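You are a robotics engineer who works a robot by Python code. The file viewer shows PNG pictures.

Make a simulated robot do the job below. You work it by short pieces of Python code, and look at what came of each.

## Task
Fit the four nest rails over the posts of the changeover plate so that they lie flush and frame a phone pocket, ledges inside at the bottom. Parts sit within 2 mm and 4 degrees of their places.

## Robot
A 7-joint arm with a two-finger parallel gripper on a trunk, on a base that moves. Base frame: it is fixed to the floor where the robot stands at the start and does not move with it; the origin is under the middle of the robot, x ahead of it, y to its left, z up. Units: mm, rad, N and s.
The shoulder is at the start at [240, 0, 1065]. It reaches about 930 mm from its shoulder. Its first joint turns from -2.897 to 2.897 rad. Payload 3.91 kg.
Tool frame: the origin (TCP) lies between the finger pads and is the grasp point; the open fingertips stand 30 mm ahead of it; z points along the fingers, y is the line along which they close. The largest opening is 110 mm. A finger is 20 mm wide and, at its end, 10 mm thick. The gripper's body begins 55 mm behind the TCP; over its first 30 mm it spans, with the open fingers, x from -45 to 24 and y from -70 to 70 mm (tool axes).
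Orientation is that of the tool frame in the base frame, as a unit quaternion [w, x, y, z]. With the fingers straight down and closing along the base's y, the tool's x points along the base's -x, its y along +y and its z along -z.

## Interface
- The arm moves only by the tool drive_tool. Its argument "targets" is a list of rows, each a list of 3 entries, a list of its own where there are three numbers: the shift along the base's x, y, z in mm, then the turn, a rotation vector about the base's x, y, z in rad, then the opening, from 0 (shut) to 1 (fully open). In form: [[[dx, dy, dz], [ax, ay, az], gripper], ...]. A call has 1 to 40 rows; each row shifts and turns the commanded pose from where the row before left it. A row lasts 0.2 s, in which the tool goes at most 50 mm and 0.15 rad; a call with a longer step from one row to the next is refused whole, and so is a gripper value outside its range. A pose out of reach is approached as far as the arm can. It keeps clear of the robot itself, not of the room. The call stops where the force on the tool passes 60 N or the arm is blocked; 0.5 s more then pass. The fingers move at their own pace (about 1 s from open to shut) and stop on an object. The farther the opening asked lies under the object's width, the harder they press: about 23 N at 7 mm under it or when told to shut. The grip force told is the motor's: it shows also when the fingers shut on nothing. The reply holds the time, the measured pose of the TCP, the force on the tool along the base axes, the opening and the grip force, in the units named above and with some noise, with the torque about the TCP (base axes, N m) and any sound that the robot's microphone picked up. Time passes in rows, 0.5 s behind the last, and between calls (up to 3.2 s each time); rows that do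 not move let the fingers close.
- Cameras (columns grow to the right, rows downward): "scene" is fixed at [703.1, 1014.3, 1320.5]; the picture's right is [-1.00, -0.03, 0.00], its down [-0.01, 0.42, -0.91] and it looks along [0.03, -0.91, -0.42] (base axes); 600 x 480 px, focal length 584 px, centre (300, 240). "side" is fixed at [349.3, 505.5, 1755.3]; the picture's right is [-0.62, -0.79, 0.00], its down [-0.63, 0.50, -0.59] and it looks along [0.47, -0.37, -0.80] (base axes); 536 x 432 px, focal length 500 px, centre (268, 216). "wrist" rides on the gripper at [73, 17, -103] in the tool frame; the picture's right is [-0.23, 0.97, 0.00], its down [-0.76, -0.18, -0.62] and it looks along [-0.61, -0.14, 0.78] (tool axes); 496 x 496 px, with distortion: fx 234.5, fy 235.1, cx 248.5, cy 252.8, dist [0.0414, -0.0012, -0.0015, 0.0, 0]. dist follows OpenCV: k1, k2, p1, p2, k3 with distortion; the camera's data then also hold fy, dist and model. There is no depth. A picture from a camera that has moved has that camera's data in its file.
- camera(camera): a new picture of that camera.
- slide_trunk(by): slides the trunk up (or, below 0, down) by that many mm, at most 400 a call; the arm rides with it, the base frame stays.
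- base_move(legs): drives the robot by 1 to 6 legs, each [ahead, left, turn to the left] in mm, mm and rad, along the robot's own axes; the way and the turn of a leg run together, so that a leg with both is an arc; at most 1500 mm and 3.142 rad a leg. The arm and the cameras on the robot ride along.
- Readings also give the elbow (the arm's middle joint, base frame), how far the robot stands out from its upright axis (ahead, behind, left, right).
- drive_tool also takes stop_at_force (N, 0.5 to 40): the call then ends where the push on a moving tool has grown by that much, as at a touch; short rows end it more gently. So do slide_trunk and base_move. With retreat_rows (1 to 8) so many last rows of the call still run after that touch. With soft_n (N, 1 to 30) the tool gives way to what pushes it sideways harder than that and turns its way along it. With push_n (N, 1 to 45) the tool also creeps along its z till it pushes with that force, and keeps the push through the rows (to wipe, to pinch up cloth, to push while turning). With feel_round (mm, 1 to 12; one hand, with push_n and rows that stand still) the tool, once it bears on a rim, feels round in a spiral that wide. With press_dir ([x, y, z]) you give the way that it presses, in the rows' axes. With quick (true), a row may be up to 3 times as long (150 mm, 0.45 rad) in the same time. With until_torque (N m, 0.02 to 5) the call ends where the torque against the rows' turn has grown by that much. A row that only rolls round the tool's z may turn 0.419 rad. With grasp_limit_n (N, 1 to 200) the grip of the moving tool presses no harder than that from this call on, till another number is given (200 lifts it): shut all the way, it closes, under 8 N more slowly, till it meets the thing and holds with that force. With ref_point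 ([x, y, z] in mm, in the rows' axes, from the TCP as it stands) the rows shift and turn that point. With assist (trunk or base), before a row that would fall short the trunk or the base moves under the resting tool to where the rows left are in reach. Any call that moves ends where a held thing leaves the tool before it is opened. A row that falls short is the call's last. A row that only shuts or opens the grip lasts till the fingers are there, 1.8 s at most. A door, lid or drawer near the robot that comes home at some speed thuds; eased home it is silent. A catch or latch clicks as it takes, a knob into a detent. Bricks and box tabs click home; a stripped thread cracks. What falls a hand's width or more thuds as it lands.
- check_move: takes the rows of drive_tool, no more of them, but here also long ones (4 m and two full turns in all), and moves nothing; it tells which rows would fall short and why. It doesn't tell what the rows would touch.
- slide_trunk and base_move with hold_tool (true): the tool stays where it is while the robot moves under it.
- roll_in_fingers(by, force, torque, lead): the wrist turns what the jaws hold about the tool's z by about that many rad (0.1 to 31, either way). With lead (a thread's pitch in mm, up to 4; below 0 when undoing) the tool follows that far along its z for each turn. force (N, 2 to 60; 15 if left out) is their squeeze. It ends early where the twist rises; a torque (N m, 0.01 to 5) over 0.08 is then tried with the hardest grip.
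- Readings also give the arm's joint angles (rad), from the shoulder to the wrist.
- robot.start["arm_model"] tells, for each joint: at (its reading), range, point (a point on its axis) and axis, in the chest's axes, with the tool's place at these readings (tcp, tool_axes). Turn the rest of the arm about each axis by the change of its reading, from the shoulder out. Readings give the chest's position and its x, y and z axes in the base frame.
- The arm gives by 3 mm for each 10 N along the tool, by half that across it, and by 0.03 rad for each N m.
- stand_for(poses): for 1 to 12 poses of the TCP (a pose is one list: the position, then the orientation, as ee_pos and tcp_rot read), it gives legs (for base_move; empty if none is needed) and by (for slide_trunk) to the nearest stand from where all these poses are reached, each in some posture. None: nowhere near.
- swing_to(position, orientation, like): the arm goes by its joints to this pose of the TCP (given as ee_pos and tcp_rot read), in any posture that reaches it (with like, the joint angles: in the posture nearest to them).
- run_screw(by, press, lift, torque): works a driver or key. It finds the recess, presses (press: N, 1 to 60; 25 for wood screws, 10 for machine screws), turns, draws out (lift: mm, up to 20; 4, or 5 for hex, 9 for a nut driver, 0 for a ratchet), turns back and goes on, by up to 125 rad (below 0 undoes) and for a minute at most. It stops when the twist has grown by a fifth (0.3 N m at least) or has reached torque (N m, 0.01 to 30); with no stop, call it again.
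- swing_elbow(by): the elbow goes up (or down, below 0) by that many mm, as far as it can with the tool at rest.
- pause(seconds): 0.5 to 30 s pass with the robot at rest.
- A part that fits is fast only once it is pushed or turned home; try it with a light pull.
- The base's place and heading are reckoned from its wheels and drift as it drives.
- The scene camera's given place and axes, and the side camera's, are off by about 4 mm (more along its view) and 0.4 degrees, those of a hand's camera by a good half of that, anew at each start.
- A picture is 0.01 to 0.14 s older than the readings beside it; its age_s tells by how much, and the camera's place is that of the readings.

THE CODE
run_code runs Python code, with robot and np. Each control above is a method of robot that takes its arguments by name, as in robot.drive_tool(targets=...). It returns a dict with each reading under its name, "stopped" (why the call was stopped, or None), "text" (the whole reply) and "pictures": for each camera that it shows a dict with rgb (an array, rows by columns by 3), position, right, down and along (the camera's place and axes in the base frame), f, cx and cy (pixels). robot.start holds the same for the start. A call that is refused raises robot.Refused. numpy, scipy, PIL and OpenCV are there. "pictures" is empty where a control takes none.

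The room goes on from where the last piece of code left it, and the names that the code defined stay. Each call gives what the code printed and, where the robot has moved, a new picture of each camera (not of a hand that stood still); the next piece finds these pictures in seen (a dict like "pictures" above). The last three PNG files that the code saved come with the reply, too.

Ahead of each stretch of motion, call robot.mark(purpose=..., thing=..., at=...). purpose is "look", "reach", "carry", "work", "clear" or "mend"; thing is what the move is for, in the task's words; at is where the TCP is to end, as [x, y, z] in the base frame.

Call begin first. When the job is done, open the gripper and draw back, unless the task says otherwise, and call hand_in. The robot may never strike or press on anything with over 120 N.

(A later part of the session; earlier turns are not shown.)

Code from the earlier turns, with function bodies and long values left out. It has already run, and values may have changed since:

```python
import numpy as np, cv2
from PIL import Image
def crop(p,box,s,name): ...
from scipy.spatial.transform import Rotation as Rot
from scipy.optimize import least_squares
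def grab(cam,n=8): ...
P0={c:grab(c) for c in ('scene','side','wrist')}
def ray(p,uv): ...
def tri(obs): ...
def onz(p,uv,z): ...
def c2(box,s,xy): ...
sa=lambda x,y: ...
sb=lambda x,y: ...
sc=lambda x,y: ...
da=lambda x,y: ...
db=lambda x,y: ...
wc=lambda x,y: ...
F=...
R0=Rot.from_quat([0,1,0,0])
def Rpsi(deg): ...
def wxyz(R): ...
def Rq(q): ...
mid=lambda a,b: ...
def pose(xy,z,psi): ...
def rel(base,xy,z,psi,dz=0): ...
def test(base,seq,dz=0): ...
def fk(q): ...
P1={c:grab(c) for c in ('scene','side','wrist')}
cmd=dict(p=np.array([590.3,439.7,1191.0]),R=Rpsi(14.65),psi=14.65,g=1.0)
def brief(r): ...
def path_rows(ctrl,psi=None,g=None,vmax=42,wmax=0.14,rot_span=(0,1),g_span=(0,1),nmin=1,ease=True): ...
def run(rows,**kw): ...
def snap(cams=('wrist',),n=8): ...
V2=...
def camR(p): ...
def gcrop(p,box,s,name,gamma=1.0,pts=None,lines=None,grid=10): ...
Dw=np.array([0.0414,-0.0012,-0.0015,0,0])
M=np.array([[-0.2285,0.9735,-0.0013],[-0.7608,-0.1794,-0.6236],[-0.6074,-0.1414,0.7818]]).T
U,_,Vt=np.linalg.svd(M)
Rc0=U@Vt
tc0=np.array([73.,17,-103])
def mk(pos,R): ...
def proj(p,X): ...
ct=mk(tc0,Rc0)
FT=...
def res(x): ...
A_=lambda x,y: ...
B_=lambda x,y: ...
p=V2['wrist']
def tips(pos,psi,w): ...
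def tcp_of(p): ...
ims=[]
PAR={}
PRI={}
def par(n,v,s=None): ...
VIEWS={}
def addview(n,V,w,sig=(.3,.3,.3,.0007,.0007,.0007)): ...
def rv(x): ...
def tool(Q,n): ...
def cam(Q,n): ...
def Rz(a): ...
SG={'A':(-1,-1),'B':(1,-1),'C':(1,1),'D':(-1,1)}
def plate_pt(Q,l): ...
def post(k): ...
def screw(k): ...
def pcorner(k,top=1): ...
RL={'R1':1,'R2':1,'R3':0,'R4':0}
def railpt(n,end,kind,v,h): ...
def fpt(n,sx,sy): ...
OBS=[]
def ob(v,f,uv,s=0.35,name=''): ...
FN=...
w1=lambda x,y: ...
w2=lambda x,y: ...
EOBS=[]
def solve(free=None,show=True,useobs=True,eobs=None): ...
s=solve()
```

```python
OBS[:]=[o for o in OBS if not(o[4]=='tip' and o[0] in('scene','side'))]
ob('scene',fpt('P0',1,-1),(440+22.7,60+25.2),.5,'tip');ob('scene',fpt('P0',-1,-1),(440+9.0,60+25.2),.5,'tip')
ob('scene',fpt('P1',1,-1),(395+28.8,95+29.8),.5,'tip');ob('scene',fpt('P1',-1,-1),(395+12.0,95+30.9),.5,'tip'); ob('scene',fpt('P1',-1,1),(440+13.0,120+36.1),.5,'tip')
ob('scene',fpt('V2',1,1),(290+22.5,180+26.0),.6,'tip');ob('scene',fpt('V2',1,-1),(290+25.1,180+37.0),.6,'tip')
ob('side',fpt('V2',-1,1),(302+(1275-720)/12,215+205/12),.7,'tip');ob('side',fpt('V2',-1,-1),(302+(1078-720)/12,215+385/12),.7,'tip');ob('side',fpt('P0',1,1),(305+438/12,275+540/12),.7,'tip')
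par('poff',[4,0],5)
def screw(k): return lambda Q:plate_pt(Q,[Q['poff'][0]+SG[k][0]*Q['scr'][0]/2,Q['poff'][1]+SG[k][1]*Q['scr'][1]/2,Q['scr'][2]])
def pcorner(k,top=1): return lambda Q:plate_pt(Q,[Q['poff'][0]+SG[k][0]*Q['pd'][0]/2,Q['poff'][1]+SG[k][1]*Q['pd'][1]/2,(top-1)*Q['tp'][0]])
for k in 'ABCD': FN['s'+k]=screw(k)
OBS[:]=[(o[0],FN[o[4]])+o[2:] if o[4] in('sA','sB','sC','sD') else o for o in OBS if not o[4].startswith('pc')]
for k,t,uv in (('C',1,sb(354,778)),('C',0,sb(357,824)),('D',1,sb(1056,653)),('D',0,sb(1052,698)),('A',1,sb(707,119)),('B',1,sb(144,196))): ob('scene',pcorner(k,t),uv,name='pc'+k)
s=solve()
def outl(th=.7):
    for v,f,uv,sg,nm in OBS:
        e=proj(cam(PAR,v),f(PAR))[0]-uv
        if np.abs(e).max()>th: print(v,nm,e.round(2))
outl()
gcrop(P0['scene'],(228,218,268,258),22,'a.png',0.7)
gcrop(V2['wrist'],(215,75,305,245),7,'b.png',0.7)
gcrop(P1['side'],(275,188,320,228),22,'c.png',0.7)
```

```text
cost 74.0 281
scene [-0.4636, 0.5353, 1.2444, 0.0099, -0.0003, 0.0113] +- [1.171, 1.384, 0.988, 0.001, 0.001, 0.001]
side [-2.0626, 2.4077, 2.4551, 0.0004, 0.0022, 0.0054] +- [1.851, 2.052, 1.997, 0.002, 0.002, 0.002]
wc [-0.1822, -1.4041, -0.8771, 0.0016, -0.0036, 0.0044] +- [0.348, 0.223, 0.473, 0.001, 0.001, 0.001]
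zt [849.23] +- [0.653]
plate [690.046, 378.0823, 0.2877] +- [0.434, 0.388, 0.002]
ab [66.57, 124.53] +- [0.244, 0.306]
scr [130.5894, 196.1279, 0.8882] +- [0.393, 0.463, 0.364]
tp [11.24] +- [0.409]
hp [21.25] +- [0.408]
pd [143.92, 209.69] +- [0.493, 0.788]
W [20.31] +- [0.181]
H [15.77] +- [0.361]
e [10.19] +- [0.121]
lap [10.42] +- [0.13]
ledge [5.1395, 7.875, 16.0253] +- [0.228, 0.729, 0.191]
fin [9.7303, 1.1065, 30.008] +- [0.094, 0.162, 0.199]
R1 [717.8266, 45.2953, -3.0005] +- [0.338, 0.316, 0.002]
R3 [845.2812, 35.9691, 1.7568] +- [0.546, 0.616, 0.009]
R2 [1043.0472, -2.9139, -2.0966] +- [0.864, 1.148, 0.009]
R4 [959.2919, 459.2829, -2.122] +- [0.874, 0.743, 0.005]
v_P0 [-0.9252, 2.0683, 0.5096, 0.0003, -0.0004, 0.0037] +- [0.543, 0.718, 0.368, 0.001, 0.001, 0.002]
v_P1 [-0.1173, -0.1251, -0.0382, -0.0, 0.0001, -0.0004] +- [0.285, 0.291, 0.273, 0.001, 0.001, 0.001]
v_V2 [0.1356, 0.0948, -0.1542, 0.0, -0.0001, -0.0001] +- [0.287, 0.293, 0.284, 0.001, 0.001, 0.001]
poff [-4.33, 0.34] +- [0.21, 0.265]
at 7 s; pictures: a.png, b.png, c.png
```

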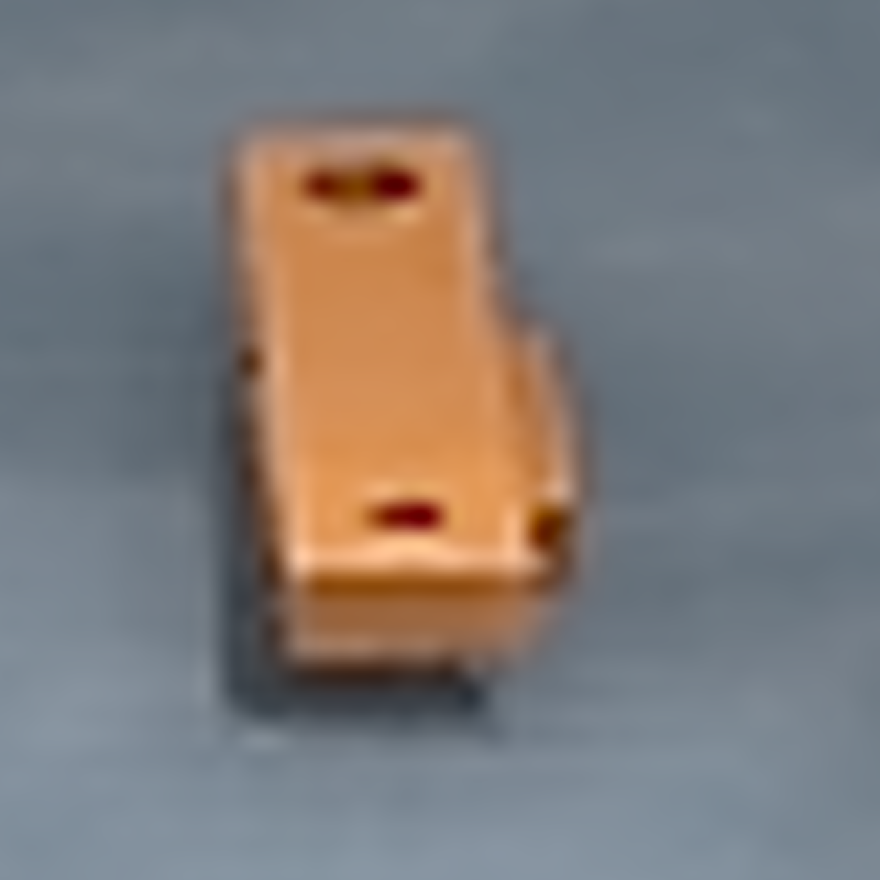

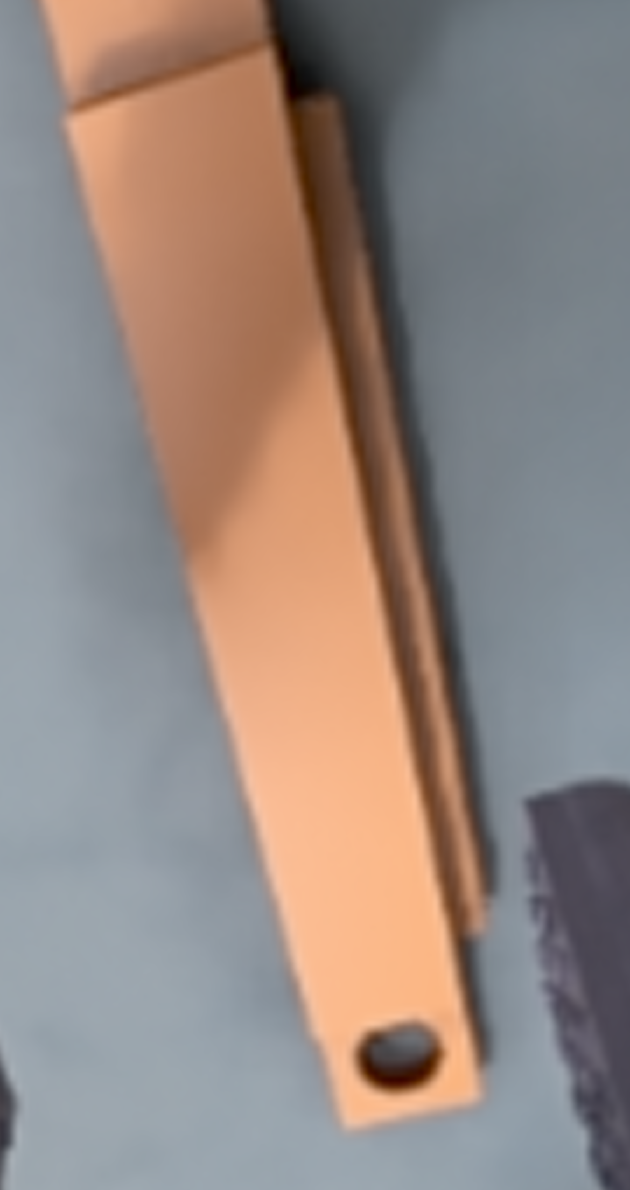

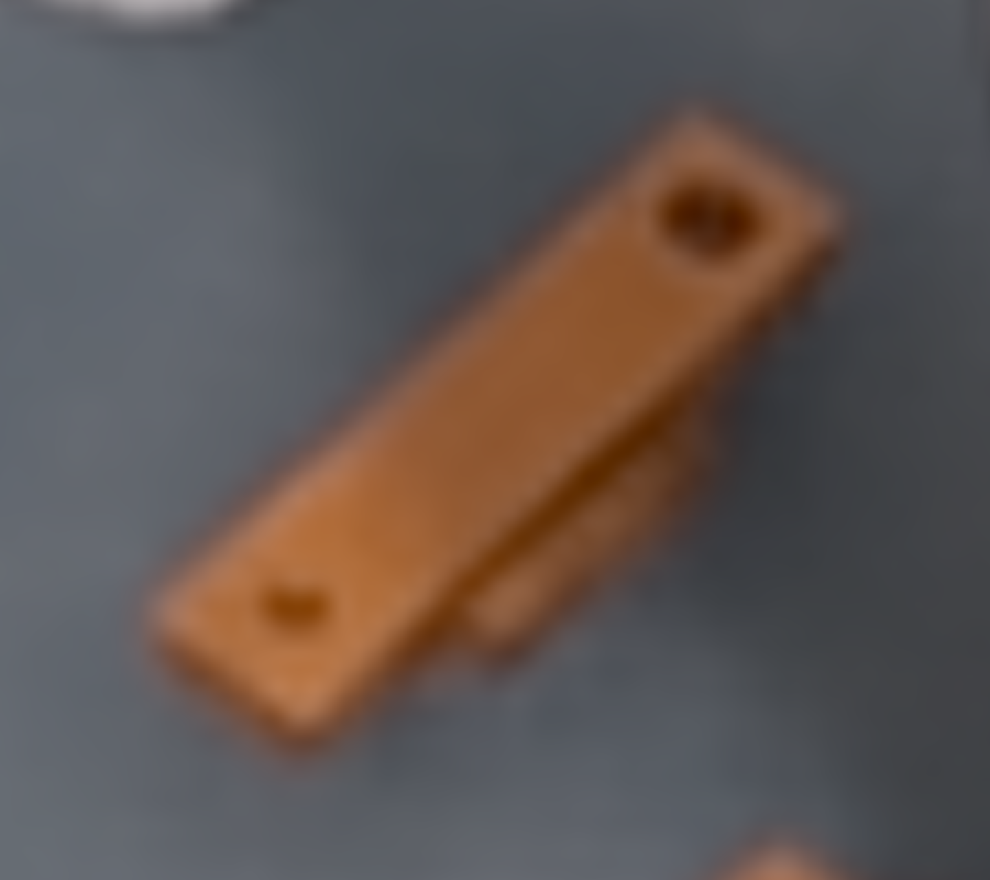

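```python
x=PAR['R1']; G=np.array([x[0],x[1],889.0]); psi=np.degrees(x[2])
robot.mark(purpose="reach",thing="first nest rail (long, both laps low)",at=G.tolist())
off=tcp_of(V2['wrist'])[0]-cmd['p']; print(off)
r=run(path_rows([G+[0,0,35],G],psi=psi,g=0.34,vmax=22))
V3=snap(('wrist','scene')); print(tcp_of(V3['wrist'])[0])
addview('V3',V3,r['grip_width'])
TYP={'R1':(0,0),'R4':(1,0),'R2':(1,0),'R3':(1,1)}; ENDS={'R1':'DA','R4':'AB','R2':'BC','R3':'CD'}
par('hd',[12,8,10,6.2],2); par('pdia',[11,7,9,5],2)
def boxes(Q,n):
    L=Q['ab'][RL[n]]/2;W=Q['W'][0]/2;H=Q['H'][0];e=Q['e'][0];lp=Q['lap'][0];lg=Q['ledge']
    B=[((-L+lp,-W,0),(L-lp,W,H)),((-L-e,-W,TYP[n][0]*H/2),(-L+lp,W,(TYP[n][0]+1)*H/2)),((L-lp,-W,TYP[n][1]*H/2),(L+e,W,(TYP[n][1]+1)*H/2)),((-L+lg[2],W,0),(L-lg[2],W+lg[0],lg[1]))]
    return np.array(B,float)
def wire(Q,n):
    out=[]
    for lo,hi in boxes(Q,n):
        out.append(np.array([[lo[0],lo[1],hi[2]],[hi[0],lo[1],hi[2]],[hi[0],hi[1],hi[2]],[lo[0],hi[1],hi[2]],[lo[0],lo[1],hi[2]]]))
    a=np.linspace(0,2*np.pi,25);L=Q['ab'][RL[n]]/2
    for i,sg in enumerate((-1,1)):
        rr=Q['hd']['ABCD'.index(ENDS[n][i])]/2
        out.append(np.stack([sg*L+rr*np.cos(a),rr*np.sin(a),0*a+(TYP[n][i]+1)*Q['H'][0]/2],1))
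    return out
def ontable(n): return lambda Q:(np.array([Q[n][0],Q[n][1],Q['zt'][0]]),Rz(Q[n][2]))
t,R=ontable('R1')(PAR); c=cam(PAR,'V3')
gcrop(V3['wrist'],(170,10,330,300),4,'a.png',0.8,lines=[proj(c,t+L@R.T) for L in wire(PAR,'R1')])
```

```text
[ 0.04926511 -0.25099516 -0.17758348]
t 9.4 stop None | ee [718.4, 45.2, 889.9] cmd [717.8  45.3 889. ] psi -171.92 roterr [ 0.23  0.02 -0.17] | F [0.8, -0.1, -0.6] T [-0.02, 0.05, 0.02] | w 36.7 0.1 | q [1.754, 1.803, -1.588, 2.288, -1.405, 1.403, 0.637] elbow [440.9, -179.9, 1147.9] trunk [-580.0, 102.0]
[719.17453796  45.35082166 889.77579859]
at 9 s; pictures: scene, wrist, side, a.png
```

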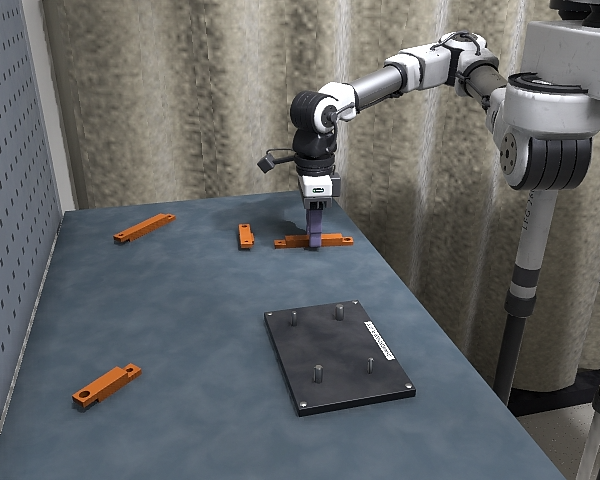

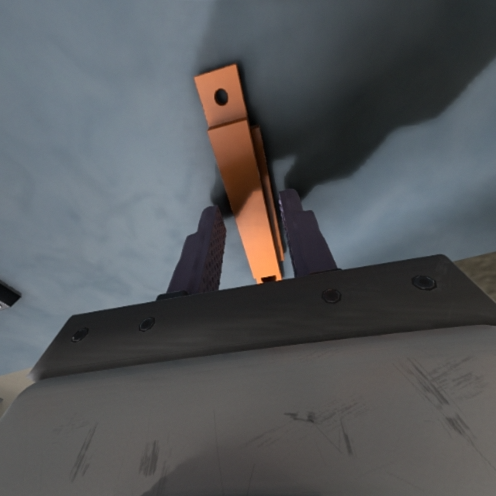

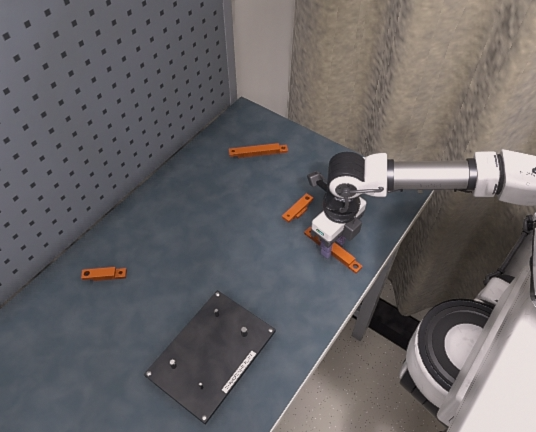

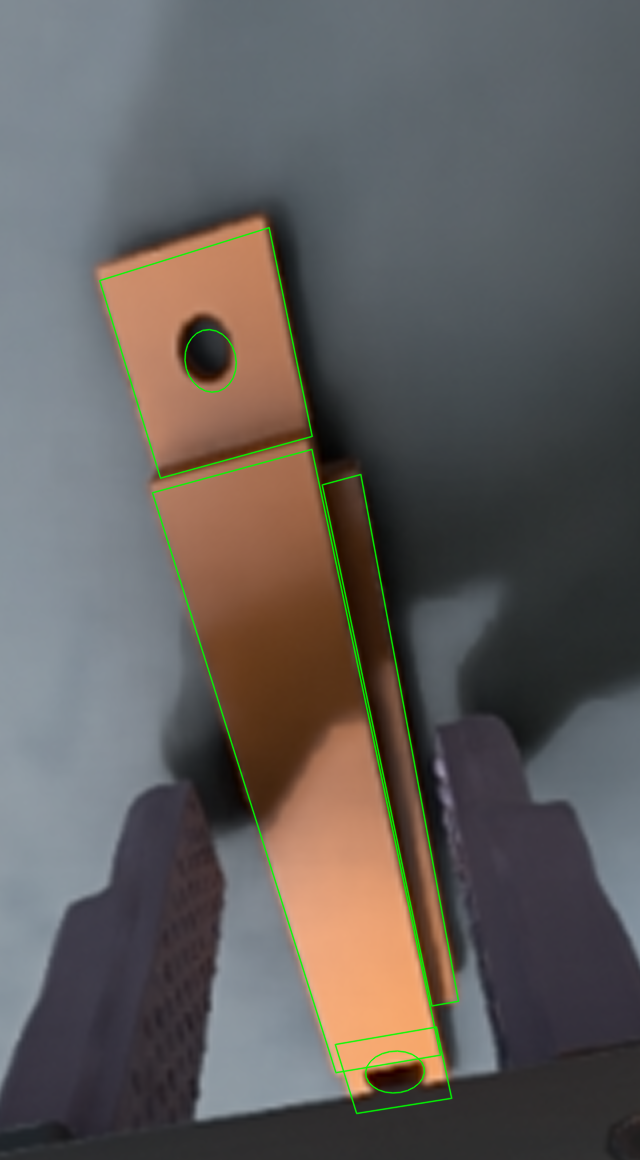

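```python
from scipy.ndimage import map_coordinates, gaussian_filter1d
def addview(n,V,w=None,sig=(.5,.5,.5,.002,.002,.002),usecmd=True):
    t,R=tcp_of(V['wrist']); rr=V['r']; ts=[t,np.array(rr['ee_pos'])]+([V['cmd']['p']] if usecmd else [])
    Rm=Rot.from_matrix([R,Rq(rr['tcp_rot']).as_matrix()]).mean().as_matrix()
    VIEWS[n]=dict(t=np.mean(ts,0),R=Rm,w=rr['grip_width'] if w is None else w,V=V); par('v_'+n,np.zeros(6),sig)
addview('V2',V2);addview('V3',V3); par('v_P1',np.zeros(6),(.7,.7,.7,.002,.002,.002))
def hit(o,X,B,eps=0.15):
    d=X-o; ln=np.linalg.norm(d,axis=1); h=np.zeros(len(X),bool); d=np.where(np.abs(d)<1e-9,1e-9,d)
    for lo,hi in B:
        t1=(lo+eps-o)/d;t2=(hi-eps-o)/d; tn=np.minimum(t1,t2).max(1); tf=np.maximum(t1,t2).min(1); h|=(tn<tf)&(tn<1)&(tf>0)
    return h
def finger_occl(Q,v,X,m=1.2):
    if v in('scene','side'): return np.zeros(len(X),bool)
    t,R=tool(Q,v); c=cam(Q,v); w=VIEWS[v]['w']/2
    B=[]
    for s in(-1,1):
        for th,z0,z1 in((12,-60,30),(19,-60,10)):
            y=sorted([s*(w-m+.8),s*(w+th+m)]); B.append(((-10-m,y[0],z0),(10+m,y[1],z1+m)))
    uv=proj(c,X)
    return hit((c['position']-t)@R,(X-t)@R,np.array(B))|(uv[:,1]>314-(uv[:,0]-72)*60/370-3)|(uv.min(1)<5)|(uv[:,0]>490)
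def rail_samples(Q,n,step=2.0):
    B=boxes(Q,n); S_=[]; eid=0
    ins=lambda X:np.any([np.all((X>lo)&(X<hi)) for lo,hi in B])
    for b,(lo,hi) in enumerate(B):
        for ax in range(3):
            o1,o2=[a for a in range(3) if a!=ax]; ln=hi[ax]-lo[ax]
            for f1 in(0,1):
                for f2 in(0,1):
                    eid+=1
                    for u in np.linspace(1.5/ln,1-1.5/ln,max(2,int(ln/(step if ln<30 else 2*step)))):
                        f=np.zeros(3);f[ax]=u;f[o1]=f1;f[o2]=f2; X=lo+f*(hi-lo)
                        if sum(ins(X+.2*(s1*np.eye(3)[o1]+s2*np.eye(3)[o2])) for s1 in(-1,1) for s2 in(-1,1))==1: S_.append((b,*f,*np.eye(3)[ax],eid))
    for i in(0,1):
        eid+=1
        for a in np.linspace(0,2*np.pi,20,endpoint=False): S_.append((4+i,np.cos(a),np.sin(a),0,-np.sin(a),np.cos(a),0,eid))
    return np.array(S_)
def rail_local(Q,n,S_):
    B=boxes(Q,n);L=Q['ab'][RL[n]]/2
    lo=list(B[:,0]);sz=list(B[:,1]-B[:,0])
    for i,sg in enumerate((-1,1)):
        rr=Q['hd']['ABCD'.index(ENDS[n][i])]/2; lo.append([sg*L,0,(TYP[n][i]+1)*Q['H'][0]/2]); sz.append([rr,rr,0])
    b=S_[:,0].astype(int); return np.array(lo)[b]+S_[:,1:4]*np.array(sz)[b]
def imgof(v,img=None):
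    return img if img is not None else (P0[v] if v in('scene','side') else VIEWS[v]['V']['wrist'])['f32']
def search(img,uv,nrm,rad,gmin=7):
    s=np.arange(-rad-1.5,rad+1.51,.25); xy=uv[:,None]+s[None,:,None]*nrm[:,None]-.5
    Y=img@np.array([.299,.587,.114]); pr=np.stack([map_coordinates(ch,[xy[...,1],xy[...,0]],order=3,mode='nearest') for ch in (Y,0.45*(img[...,0]-img[...,2]))],-1)
    g=np.linalg.norm(gaussian_filter1d(pr,2,axis=1,order=1),axis=-1)*4; g[:,:5]=0;g[:,-5:]=0
    k=g.argmax(1); i=np.arange(len(k)); a,b,c=g[i,k-1],g[i,k],g[i,k+1]
    d=s[k]+.25*.5*(a-c)/np.minimum(a-2*b+c,-1e-6); ok=(b>gmin)&(k>5)&(k<len(s)-6)
    return d,ok,b
def rail_edges(v,n,posef,rad=3,img=None,others=(),sig=0.45,keep=None):
    Q=PAR;c=cam(Q,v);S_=rail_samples(Q,n);t,R=posef(Q);Xl=rail_local(Q,n,S_);X=t+Xl@R.T
    vis=~hit((c['position']-t)@R,Xl,boxes(Q,n),.03)
    for n2,pf in others:
        t2,R2=pf(Q); vis&=~hit((c['position']-t2)@R2,(X-t2)@R2,boxes(Q,n2),-1.0)
    uv=proj(c,X);tg=proj(c,X+.1*S_[:,4:7]@R.T)-uv;tg/=np.linalg.norm(tg,axis=1)[:,None];nr=np.stack([-tg[:,1],tg[:,0]],1)
    D=uv[None]-uv[:,None]; dn=np.abs((D*nr[:,None]).sum(-1)); dt=np.abs((D*tg[:,None]).sum(-1))
    crowd=((dn<2.2)&(dn>0.05)&(dt<4)&vis[None]&(S_[:,7][None]!=S_[:,7][:,None])&(np.abs(tg@tg.T)>.8)).any(1)
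    vis&=~finger_occl(Q,v,X)
    if keep is not None: vis&=keep(Xl,uv)
    d,ok,g=search(imgof(v,img),uv,nr,rad); m=vis&ok
    S2=S_[m];tgt=(uv+d[:,None]*nr)[m];n2=nr[m];sg=sig*np.sqrt(1+(12/g[m])**2)*np.where(crowd[m],3,1)
    def res(Q,c):
        t,R=posef(Q); return ((proj(c,t+rail_local(Q,n,S2)@R.T)-tgt)*n2).sum(1)/sg
    return dict(v=v,res=res,pts=tgt,n=n,posef=posef)
def show(v,items,box,s,name,gamma=.8,es=(),img=None,extra=()):
    c=cam(PAR,v);L=[]
    for n,pf in items:
        t,R=pf(PAR); L+=[proj(c,t+l@R.T) for l in wire(PAR,n)]
    L+=[(proj(c,l),(255,0,255)) for l in extra]
    return gcrop({'f32':imgof(v,img)},box,s,name,gamma,lines=L,pts=np.concatenate([e['pts'] for e in es]) if es else None)
for rad in (5,2.5,1.5):
    e3=rail_edges('V3','R1',ontable('R1'),rad); e2=rail_edges('V2','R1',ontable('R1'),2)
    s=solve(['v_V3','R1','v_V2'] if rad>2 else None,eobs=[e2,e3],show=(rad<2))
EOBS[:]=[e2,e3]
print('tool',tool(PAR,'V3')[0],'tip over table',tool(PAR,'V3')[0][2]-30-PAR['zt'])
show('V3',[('R1',ontable('R1'))],(170,50,330,300),5,'a.png',es=[e3])
```

```text
cost 139.3 749
scene [-0.8916, -0.8136, 1.0764, 0.0099, -0.0006, 0.0119] +- [1.5, 1.593, 1.211, 0.001, 0.001, 0.002]
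side [-1.6169, 1.3767, 1.6489, 0.0006, 0.0021, 0.0061] +- [1.957, 2.192, 2.073, 0.002, 0.002, 0.002]
wc [-0.3697, -1.6392, -0.5139, 0.0011, -0.0036, 0.003] +- [0.347, 0.288, 0.478, 0.001, 0.002, 0.002]
zt [849.77] +- [0.648]
plate [690.2019, 377.6628, 0.2883] +- [0.569, 0.522, 0.002]
ab [66.59, 124.41] +- [0.241, 0.31]
scr [130.3862, 195.8162, 0.8808] +- [0.403, 0.479, 0.364]
tp [11.2] +- [0.405]
hp [21.2] +- [0.408]
pd [143.7, 209.42] +- [0.506, 0.81]
W [20.01] +- [0.073]
H [15.87] +- [0.309]
e [9.94] +- [0.062]
lap [10.43] +- [0.066]
ledge [5.0837, 7.7782, 16.1499] +- [0.075, 0.441, 0.142]
fin [9.7029, 0.9803, 30.0054] +- [0.093, 0.163, 0.199]
R1 [718.1393, 45.4924, -2.9995] +- [0.4, 0.362, 0.002]
R3 [845.3375, 36.323, 1.758] +- [0.593, 0.646, 0.009]
R2 [1042.8754, -2.434, -2.0953] +- [0.938, 1.187, 0.009]
R4 [958.9505, 458.9836, -2.1218] +- [0.995, 0.854, 0.005]
v_P0 [-0.4713, 1.6565, 0.5316, 0.0002, -0.0005, 0.0032] +- [0.658, 0.855, 0.402, 0.001, 0.001, 0.002]
v_P1 [-0.0228, -0.6553, -0.0218, -0.0006, -0.0004, -0.0014] +- [0.58, 0.607, 0.488, 0.001, 0.001, 0.001]
v_V2 [0.2778, 0.1261, 0.2824, 0.0003, 0.0001, -0.0009] +- [0.356, 0.359, 0.348, 0.002, 0.002, 0.001]
poff [-4.32, 0.35] +- [0.21, 0.265]
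v_V3 [-0.2279, 0.1526, -0.8221, -0.0006, -0.0019, -0.0005] +- [0.352, 0.355, 0.37, 0.002, 0.002, 0.001]
hd [12.11, 8.0, 10.0, 6.53] +- [0.211, 2.0, 2.0, 0.074]
pdia [11.0, 7.0, 9.0, 5.0] +- [2.0, 2.0, 2.0, 2.0]
tool [718.23919048  45.43464297 888.73654813] tip over table [8.96705887]
at 9 s; pictures: a.png
```

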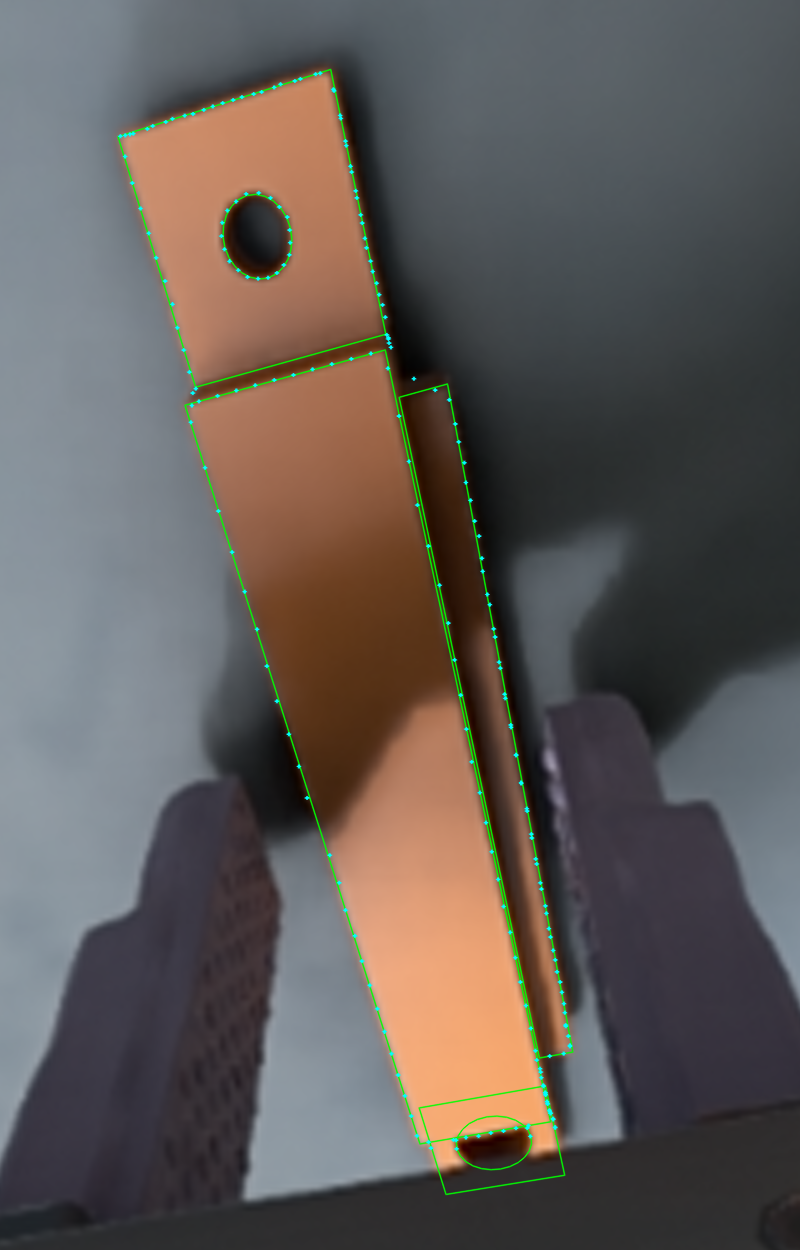

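```python
r=run([[[0,0,0],[0,0,0],0.0]])
V4=snap()
def slot(n):
    a,b=[post(k)(PAR) for k in ENDS[n]]; d=b-a; return (a+b)/2,np.degrees(np.arctan2(d[1],d[0]))
if 15.5<r['grip_width']<21:
    c,a=slot('R1'); u=np.array([np.cos(np.radians(a)),np.sin(np.radians(a)),0])
    robot.mark(purpose="carry",thing="first nest rail (long, both laps low)",at=[float(c[0]),float(c[1]),900])
    Wp=c+18*u+[0,0,39+18]
    rows=path_rows([cmd['p']+[0,0,70],cmd['p']+[0,0,100],Wp+70*u+[0,0,35],Wp],psi=a,rot_span=(0.08,0.95))
    t=robot.check_move(targets=rows)['text']; print(len(rows),t)
    if 'every row' in t:
        r=run(rows); V5=snap(('wrist','scene','side')); addview('V5',V5)
        gcrop(V5['wrist'],(130,0,496,300),3,'a.png',0.7)
```

```text
t 10.0 stop None | ee [718.4, 45.2, 889.8] cmd [717.8  45.3 889. ] psi -171.92 roterr [ 0.23  0.02 -0.17] | F [-0.8, 0.0, 0.4] T [0.02, -0.03, -0.02] | w 19.2 22.8 | q [1.754, 1.803, -1.588, 2.288, -1.405, 1.405, 0.637] elbow [440.9, -179.9, 1147.9] trunk [-580.0, 102.0]
15 every row is in reach
t 13.6 stop None | ee [665.3, 350.8, 937.8] cmd [663.4 350.9 939.2] psi -73.48 roterr [-0.09  0.07 -0.  ] | F [0.3, 0.7, -1.1] T [0.04, 0.01, 0.0] | w 19.2 22.5 | q [0.895, 1.836, -1.436, 2.33, -1.285, 1.485, -0.162] elbow [677.2, -10.9, 1164.1] trunk [-580.0, 102.0]
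at 14 s; pictures: scene, wrist, side, a.png
```

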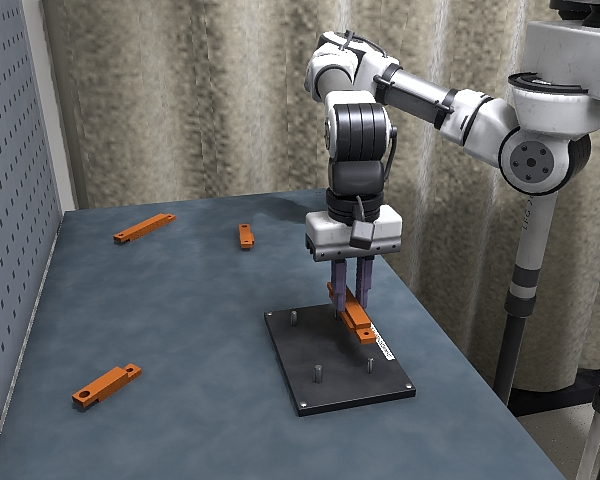

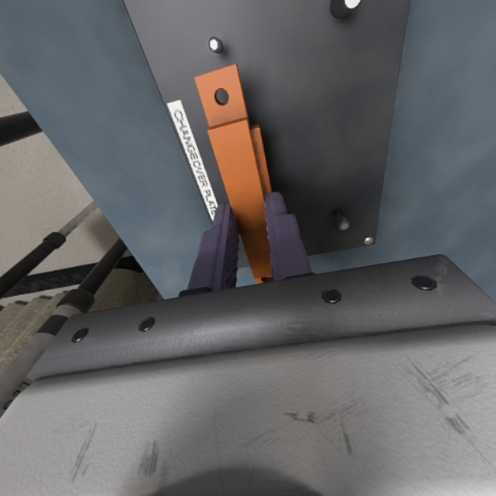

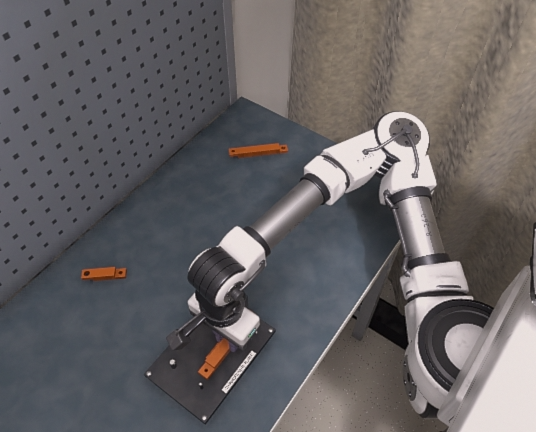

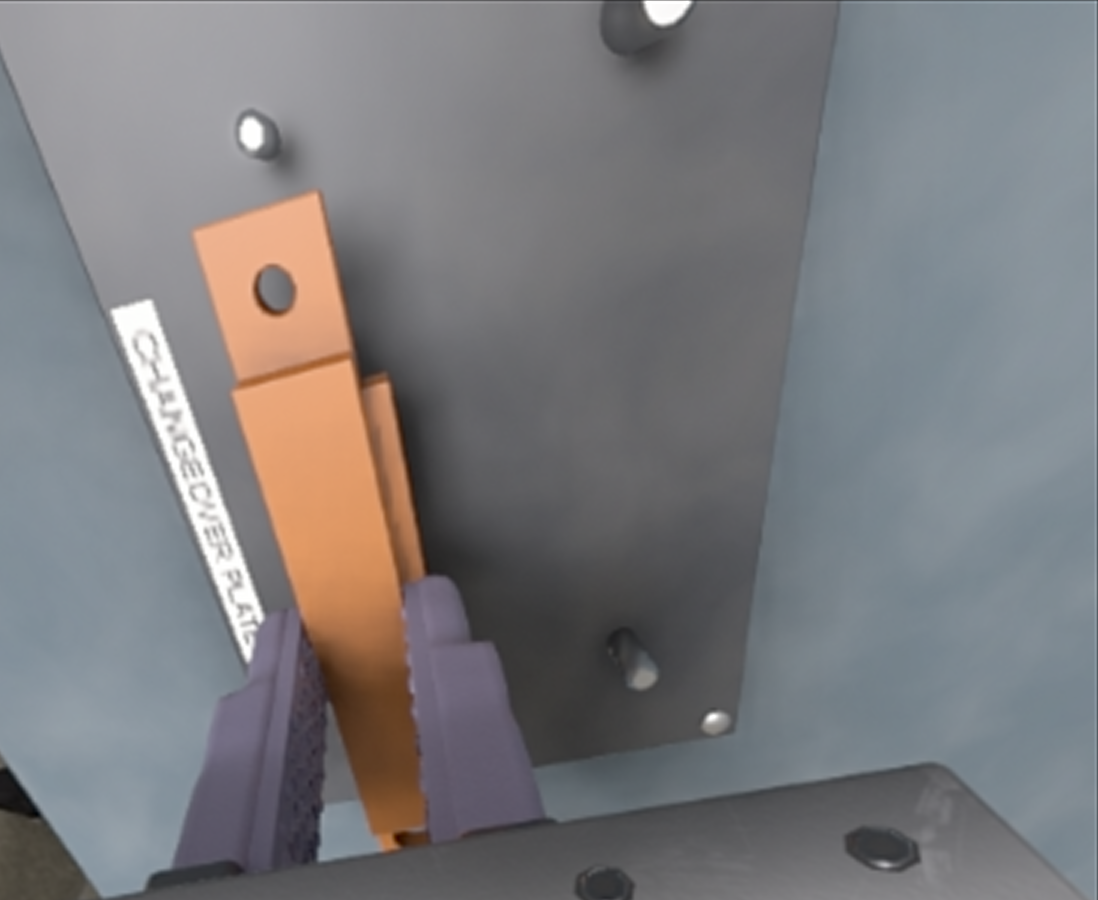

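```python
FL=np.array([[-1,0,0],[0,1,0],[0,0,-1.]])
def inhand(key,v,flip=False):
    def f(Q):
        t,R=tool(Q,v); x=Q[key]; return t+R@x[:3],R@rv(x[3:])@FL@(Rz(np.pi) if flip else np.eye(3))
    return f
par('h1',[0,0,39,0,0,0],[2,.5,1,.02,.02,.02])
def circ(Q,k,z,dr=0):
    a=np.linspace(0,2*np.pi,25); rr=Q['pdia']['ABCD'.index(k)]/2+dr
    return plate_pt(Q,np.stack([SG[k][0]*Q['ab'][0]/2+rr*np.cos(a),SG[k][1]*Q['ab'][1]/2+rr*np.sin(a),0*a+z],1))
def platewire(Q): return [circ(Q,k,0) for k in 'ABCD']+[circ(Q,k,Q['hp'][0],-1) for k in 'ABCD']+[np.concatenate([np.linspace(pcorner(a)(Q),pcorner(b)(Q),20) for a,b in('AB','BC','CD','DA')])]
bx=[(195,25,235,65),(325,0,365,40),(322,200,362,240)]
Image.fromarray(np.vstack([np.hstack([gcrop(V5['wrist'],b,12,None,.8) for b in bx]),np.hstack([show('V5',[],b,12,None,extra=platewire(PAR)) for b in bx])])).save('b.png')
show('V5',[('R1',inhand('h1','V5'))],(110,0,430,300),4,'a.png',extra=platewire(PAR));
```

```text
at 14 s; pictures: b.png, a.png
```

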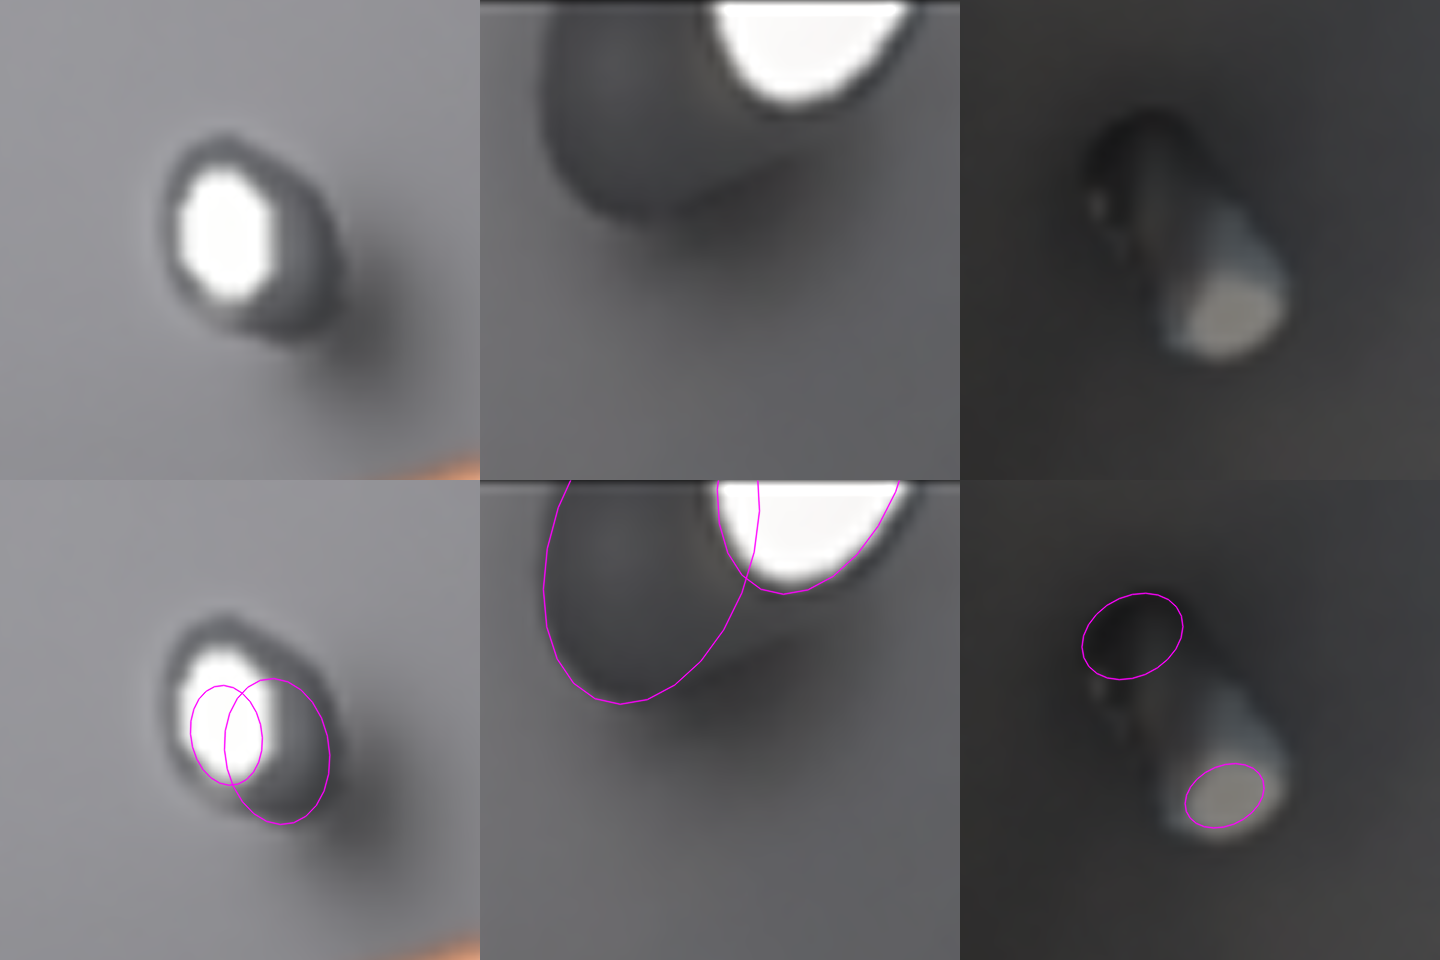

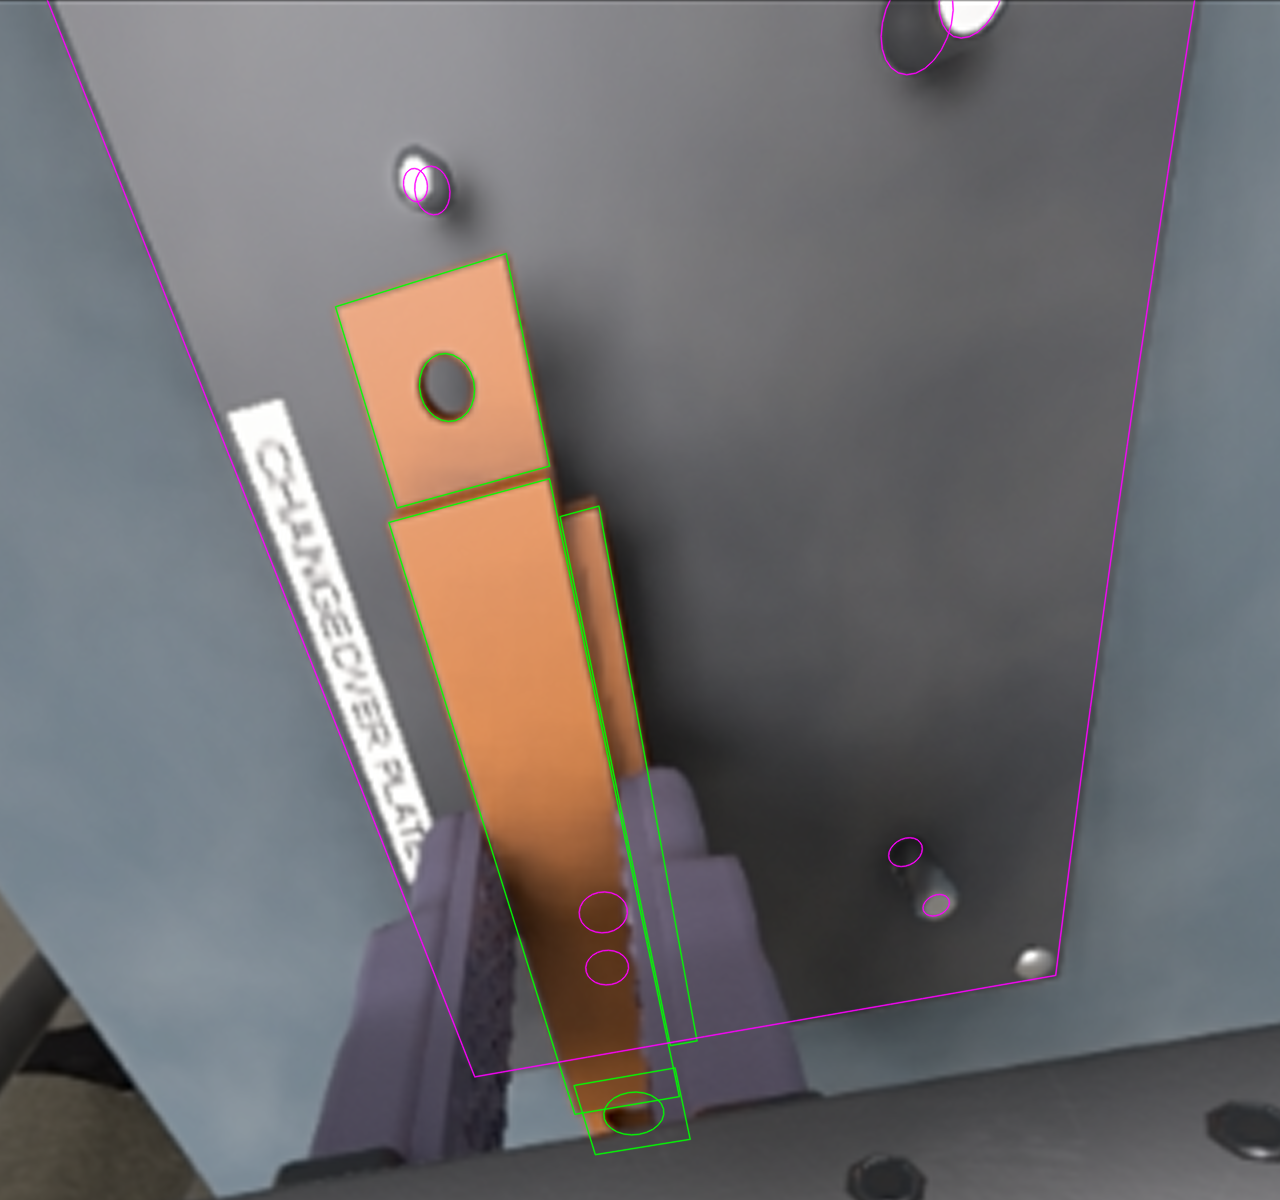

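```python
par('pdia',[12,8,10,6],.5); PRI['hd']=(np.array([12.6,8.6,10.6,6.6]),np.ones(4)*.5); PAR['hd'][1:3]=[8.5,10.5]
def gen_edges(v,f3,tan,rad,others=(),sig=.45,img=None,gmin=7,mask=None):
    Q=PAR;c=cam(Q,v);X=f3(Q); vis=((X-c['position'])@c['along'])>20
    for n2,pf in others:
        t2,R2=pf(Q); vis&=~hit((c['position']-t2)@R2,(X-t2)@R2,boxes(Q,n2),-1.5)
    vis&=~finger_occl(Q,v,X,2.0)
    if mask is not None: vis&=mask
    uv=proj(c,X);tg=proj(c,X+.1*tan)-uv;tg/=np.linalg.norm(tg,axis=1)[:,None];nr=np.stack([-tg[:,1],tg[:,0]],1)
    d,ok,g=search(imgof(v,img),uv,nr,rad,gmin); m=vis&ok; tgt=(uv+d[:,None]*nr)[m];n2=nr[m];sg=sig*np.sqrt(1+(8/g[m])**2)
    return dict(v=v,res=lambda Q,c:((proj(c,f3(Q)[m])-tgt)*n2).sum(1)/sg if m.any() else np.zeros(0),pts=tgt)
def post_edges(v,k,rad=2,others=(),**kw):
    f3=lambda Q:circ(Q,k,Q['hp'][0],-1)[:-1]; X=f3(PAR)
    return gen_edges(v,f3,np.roll(X,-1,0)-np.roll(X,1,0),rad,others,**kw)
def plate_edges(v,sides,rad=2,others=(),**kw):
    f3=lambda Q:np.concatenate([np.linspace(pcorner(a)(Q),pcorner(b)(Q),22)[1:-1] for a,b in sides])
    tan=np.concatenate([np.tile((pcorner(b)(PAR)-pcorner(a)(PAR))/150,(20,1)) for a,b in sides])
    return gen_edges(v,f3,tan,rad,others,sig=.7,**kw)
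H1=inhand('h1','V5'); oth=[('R1',H1)]
for rad in(2.5,1.5):
    es=[rail_edges('V5','R1',H1,rad)]+[post_edges('V5',k,rad,oth) for k in 'BCD']+[plate_edges('V5',('AB','BC','DA'),rad,oth,mask=np.r_[np.ones(45,bool),np.zeros(15,bool)])]
    s=solve(['v_V5','h1','plate','pdia'] if rad>2 else None,eobs=EOBS+es,show=(rad<2) and ('wc','zt','plate','ab','tp','hp','pd','pdia','hd','h1','v_V5','H','ledge'))
EOBS+=es
print([(len(e['pts']),np.sqrt(np.mean(e['res'](PAR,cam(PAR,'V5'))**2)).round(2)) for e in es])
def errs(n,pf):
    t,R=pf(PAR); L=PAR['ab'][RL[n]]/2; out=[]
    for i,sg in enumerate((-1,1)):
        h=t+R@[sg*L,0,TYP[n][i]*PAR['H'][0]/2]; out.append(post(ENDS[n][i])(PAR)-h)
    c,a=slot(n); dR=Rot.from_matrix(Rz(np.radians(a))@R.T).as_rotvec()
    print('post top - hole mouth',[o.round(2).tolist() for o in out],'centre',(c-t).round(2),'dR deg',np.degrees(dR).round(2)); return c-t,dR
d,dR=errs('R1',H1); print(tool(PAR,'V5')[0]-cmd['p'])
Image.fromarray(np.hstack([show('V5',[],b,12,None,extra=platewire(PAR),es=es) for b in bx])).save('b.png')
show('V5',[('R1',H1)],(110,0,430,300),4,'a.png',es=es);
```

```text
cost 191.4 985
wc [-0.4329, -1.4472, -0.4778, 0.0022, -0.0034, 0.0035] +- [0.326, 0.273, 0.434, 0.001, 0.001, 0.001]
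zt [849.82] +- [0.544]
plate [690.0951, 377.8887, 0.2879] +- [0.391, 0.384, 0.002]
ab [66.56, 124.52] +- [0.19, 0.272]
tp [11.29] +- [0.382]
hp [21.26] +- [0.34]
pd [143.57, 209.68] +- [0.396, 0.675]
H [15.89] +- [0.28]
ledge [5.0886, 7.9623, 16.3304] +- [0.07, 0.394, 0.102]
hd [12.21, 8.6, 10.6, 6.62] +- [0.191, 0.5, 0.5, 0.059]
pdia [12.0, 7.97, 9.67, 5.78] +- [0.5, 0.16, 0.176, 0.078]
v_V5 [-0.1208, -0.3063, -0.3864, 0.0004, 0.002, -0.0] +- [0.372, 0.371, 0.358, 0.002, 0.002, 0.001]
h1 [-0.2354, 0.1406, 38.9881, -0.0062, -0.0094, -0.0034] +- [0.21, 0.158, 0.496, 0.008, 0.004, 0.002]
[(146, np.float64(0.42)), (24, np.float64(0.58)), (5, np.float64(0.35)), (24, np.float64(0.22)), (25, np.float64(0.46))]
post top - hole mouth [[-5.64, 18.49, -16.12], [-6.25, 18.3, -17.18]] centre [ -5.94  18.4  -16.65] dR deg [ 0.45  0.2  -0.29]
[ 0.72947782 -0.68629545 -1.15615009]
at 14 s; pictures: b.png, a.png
```

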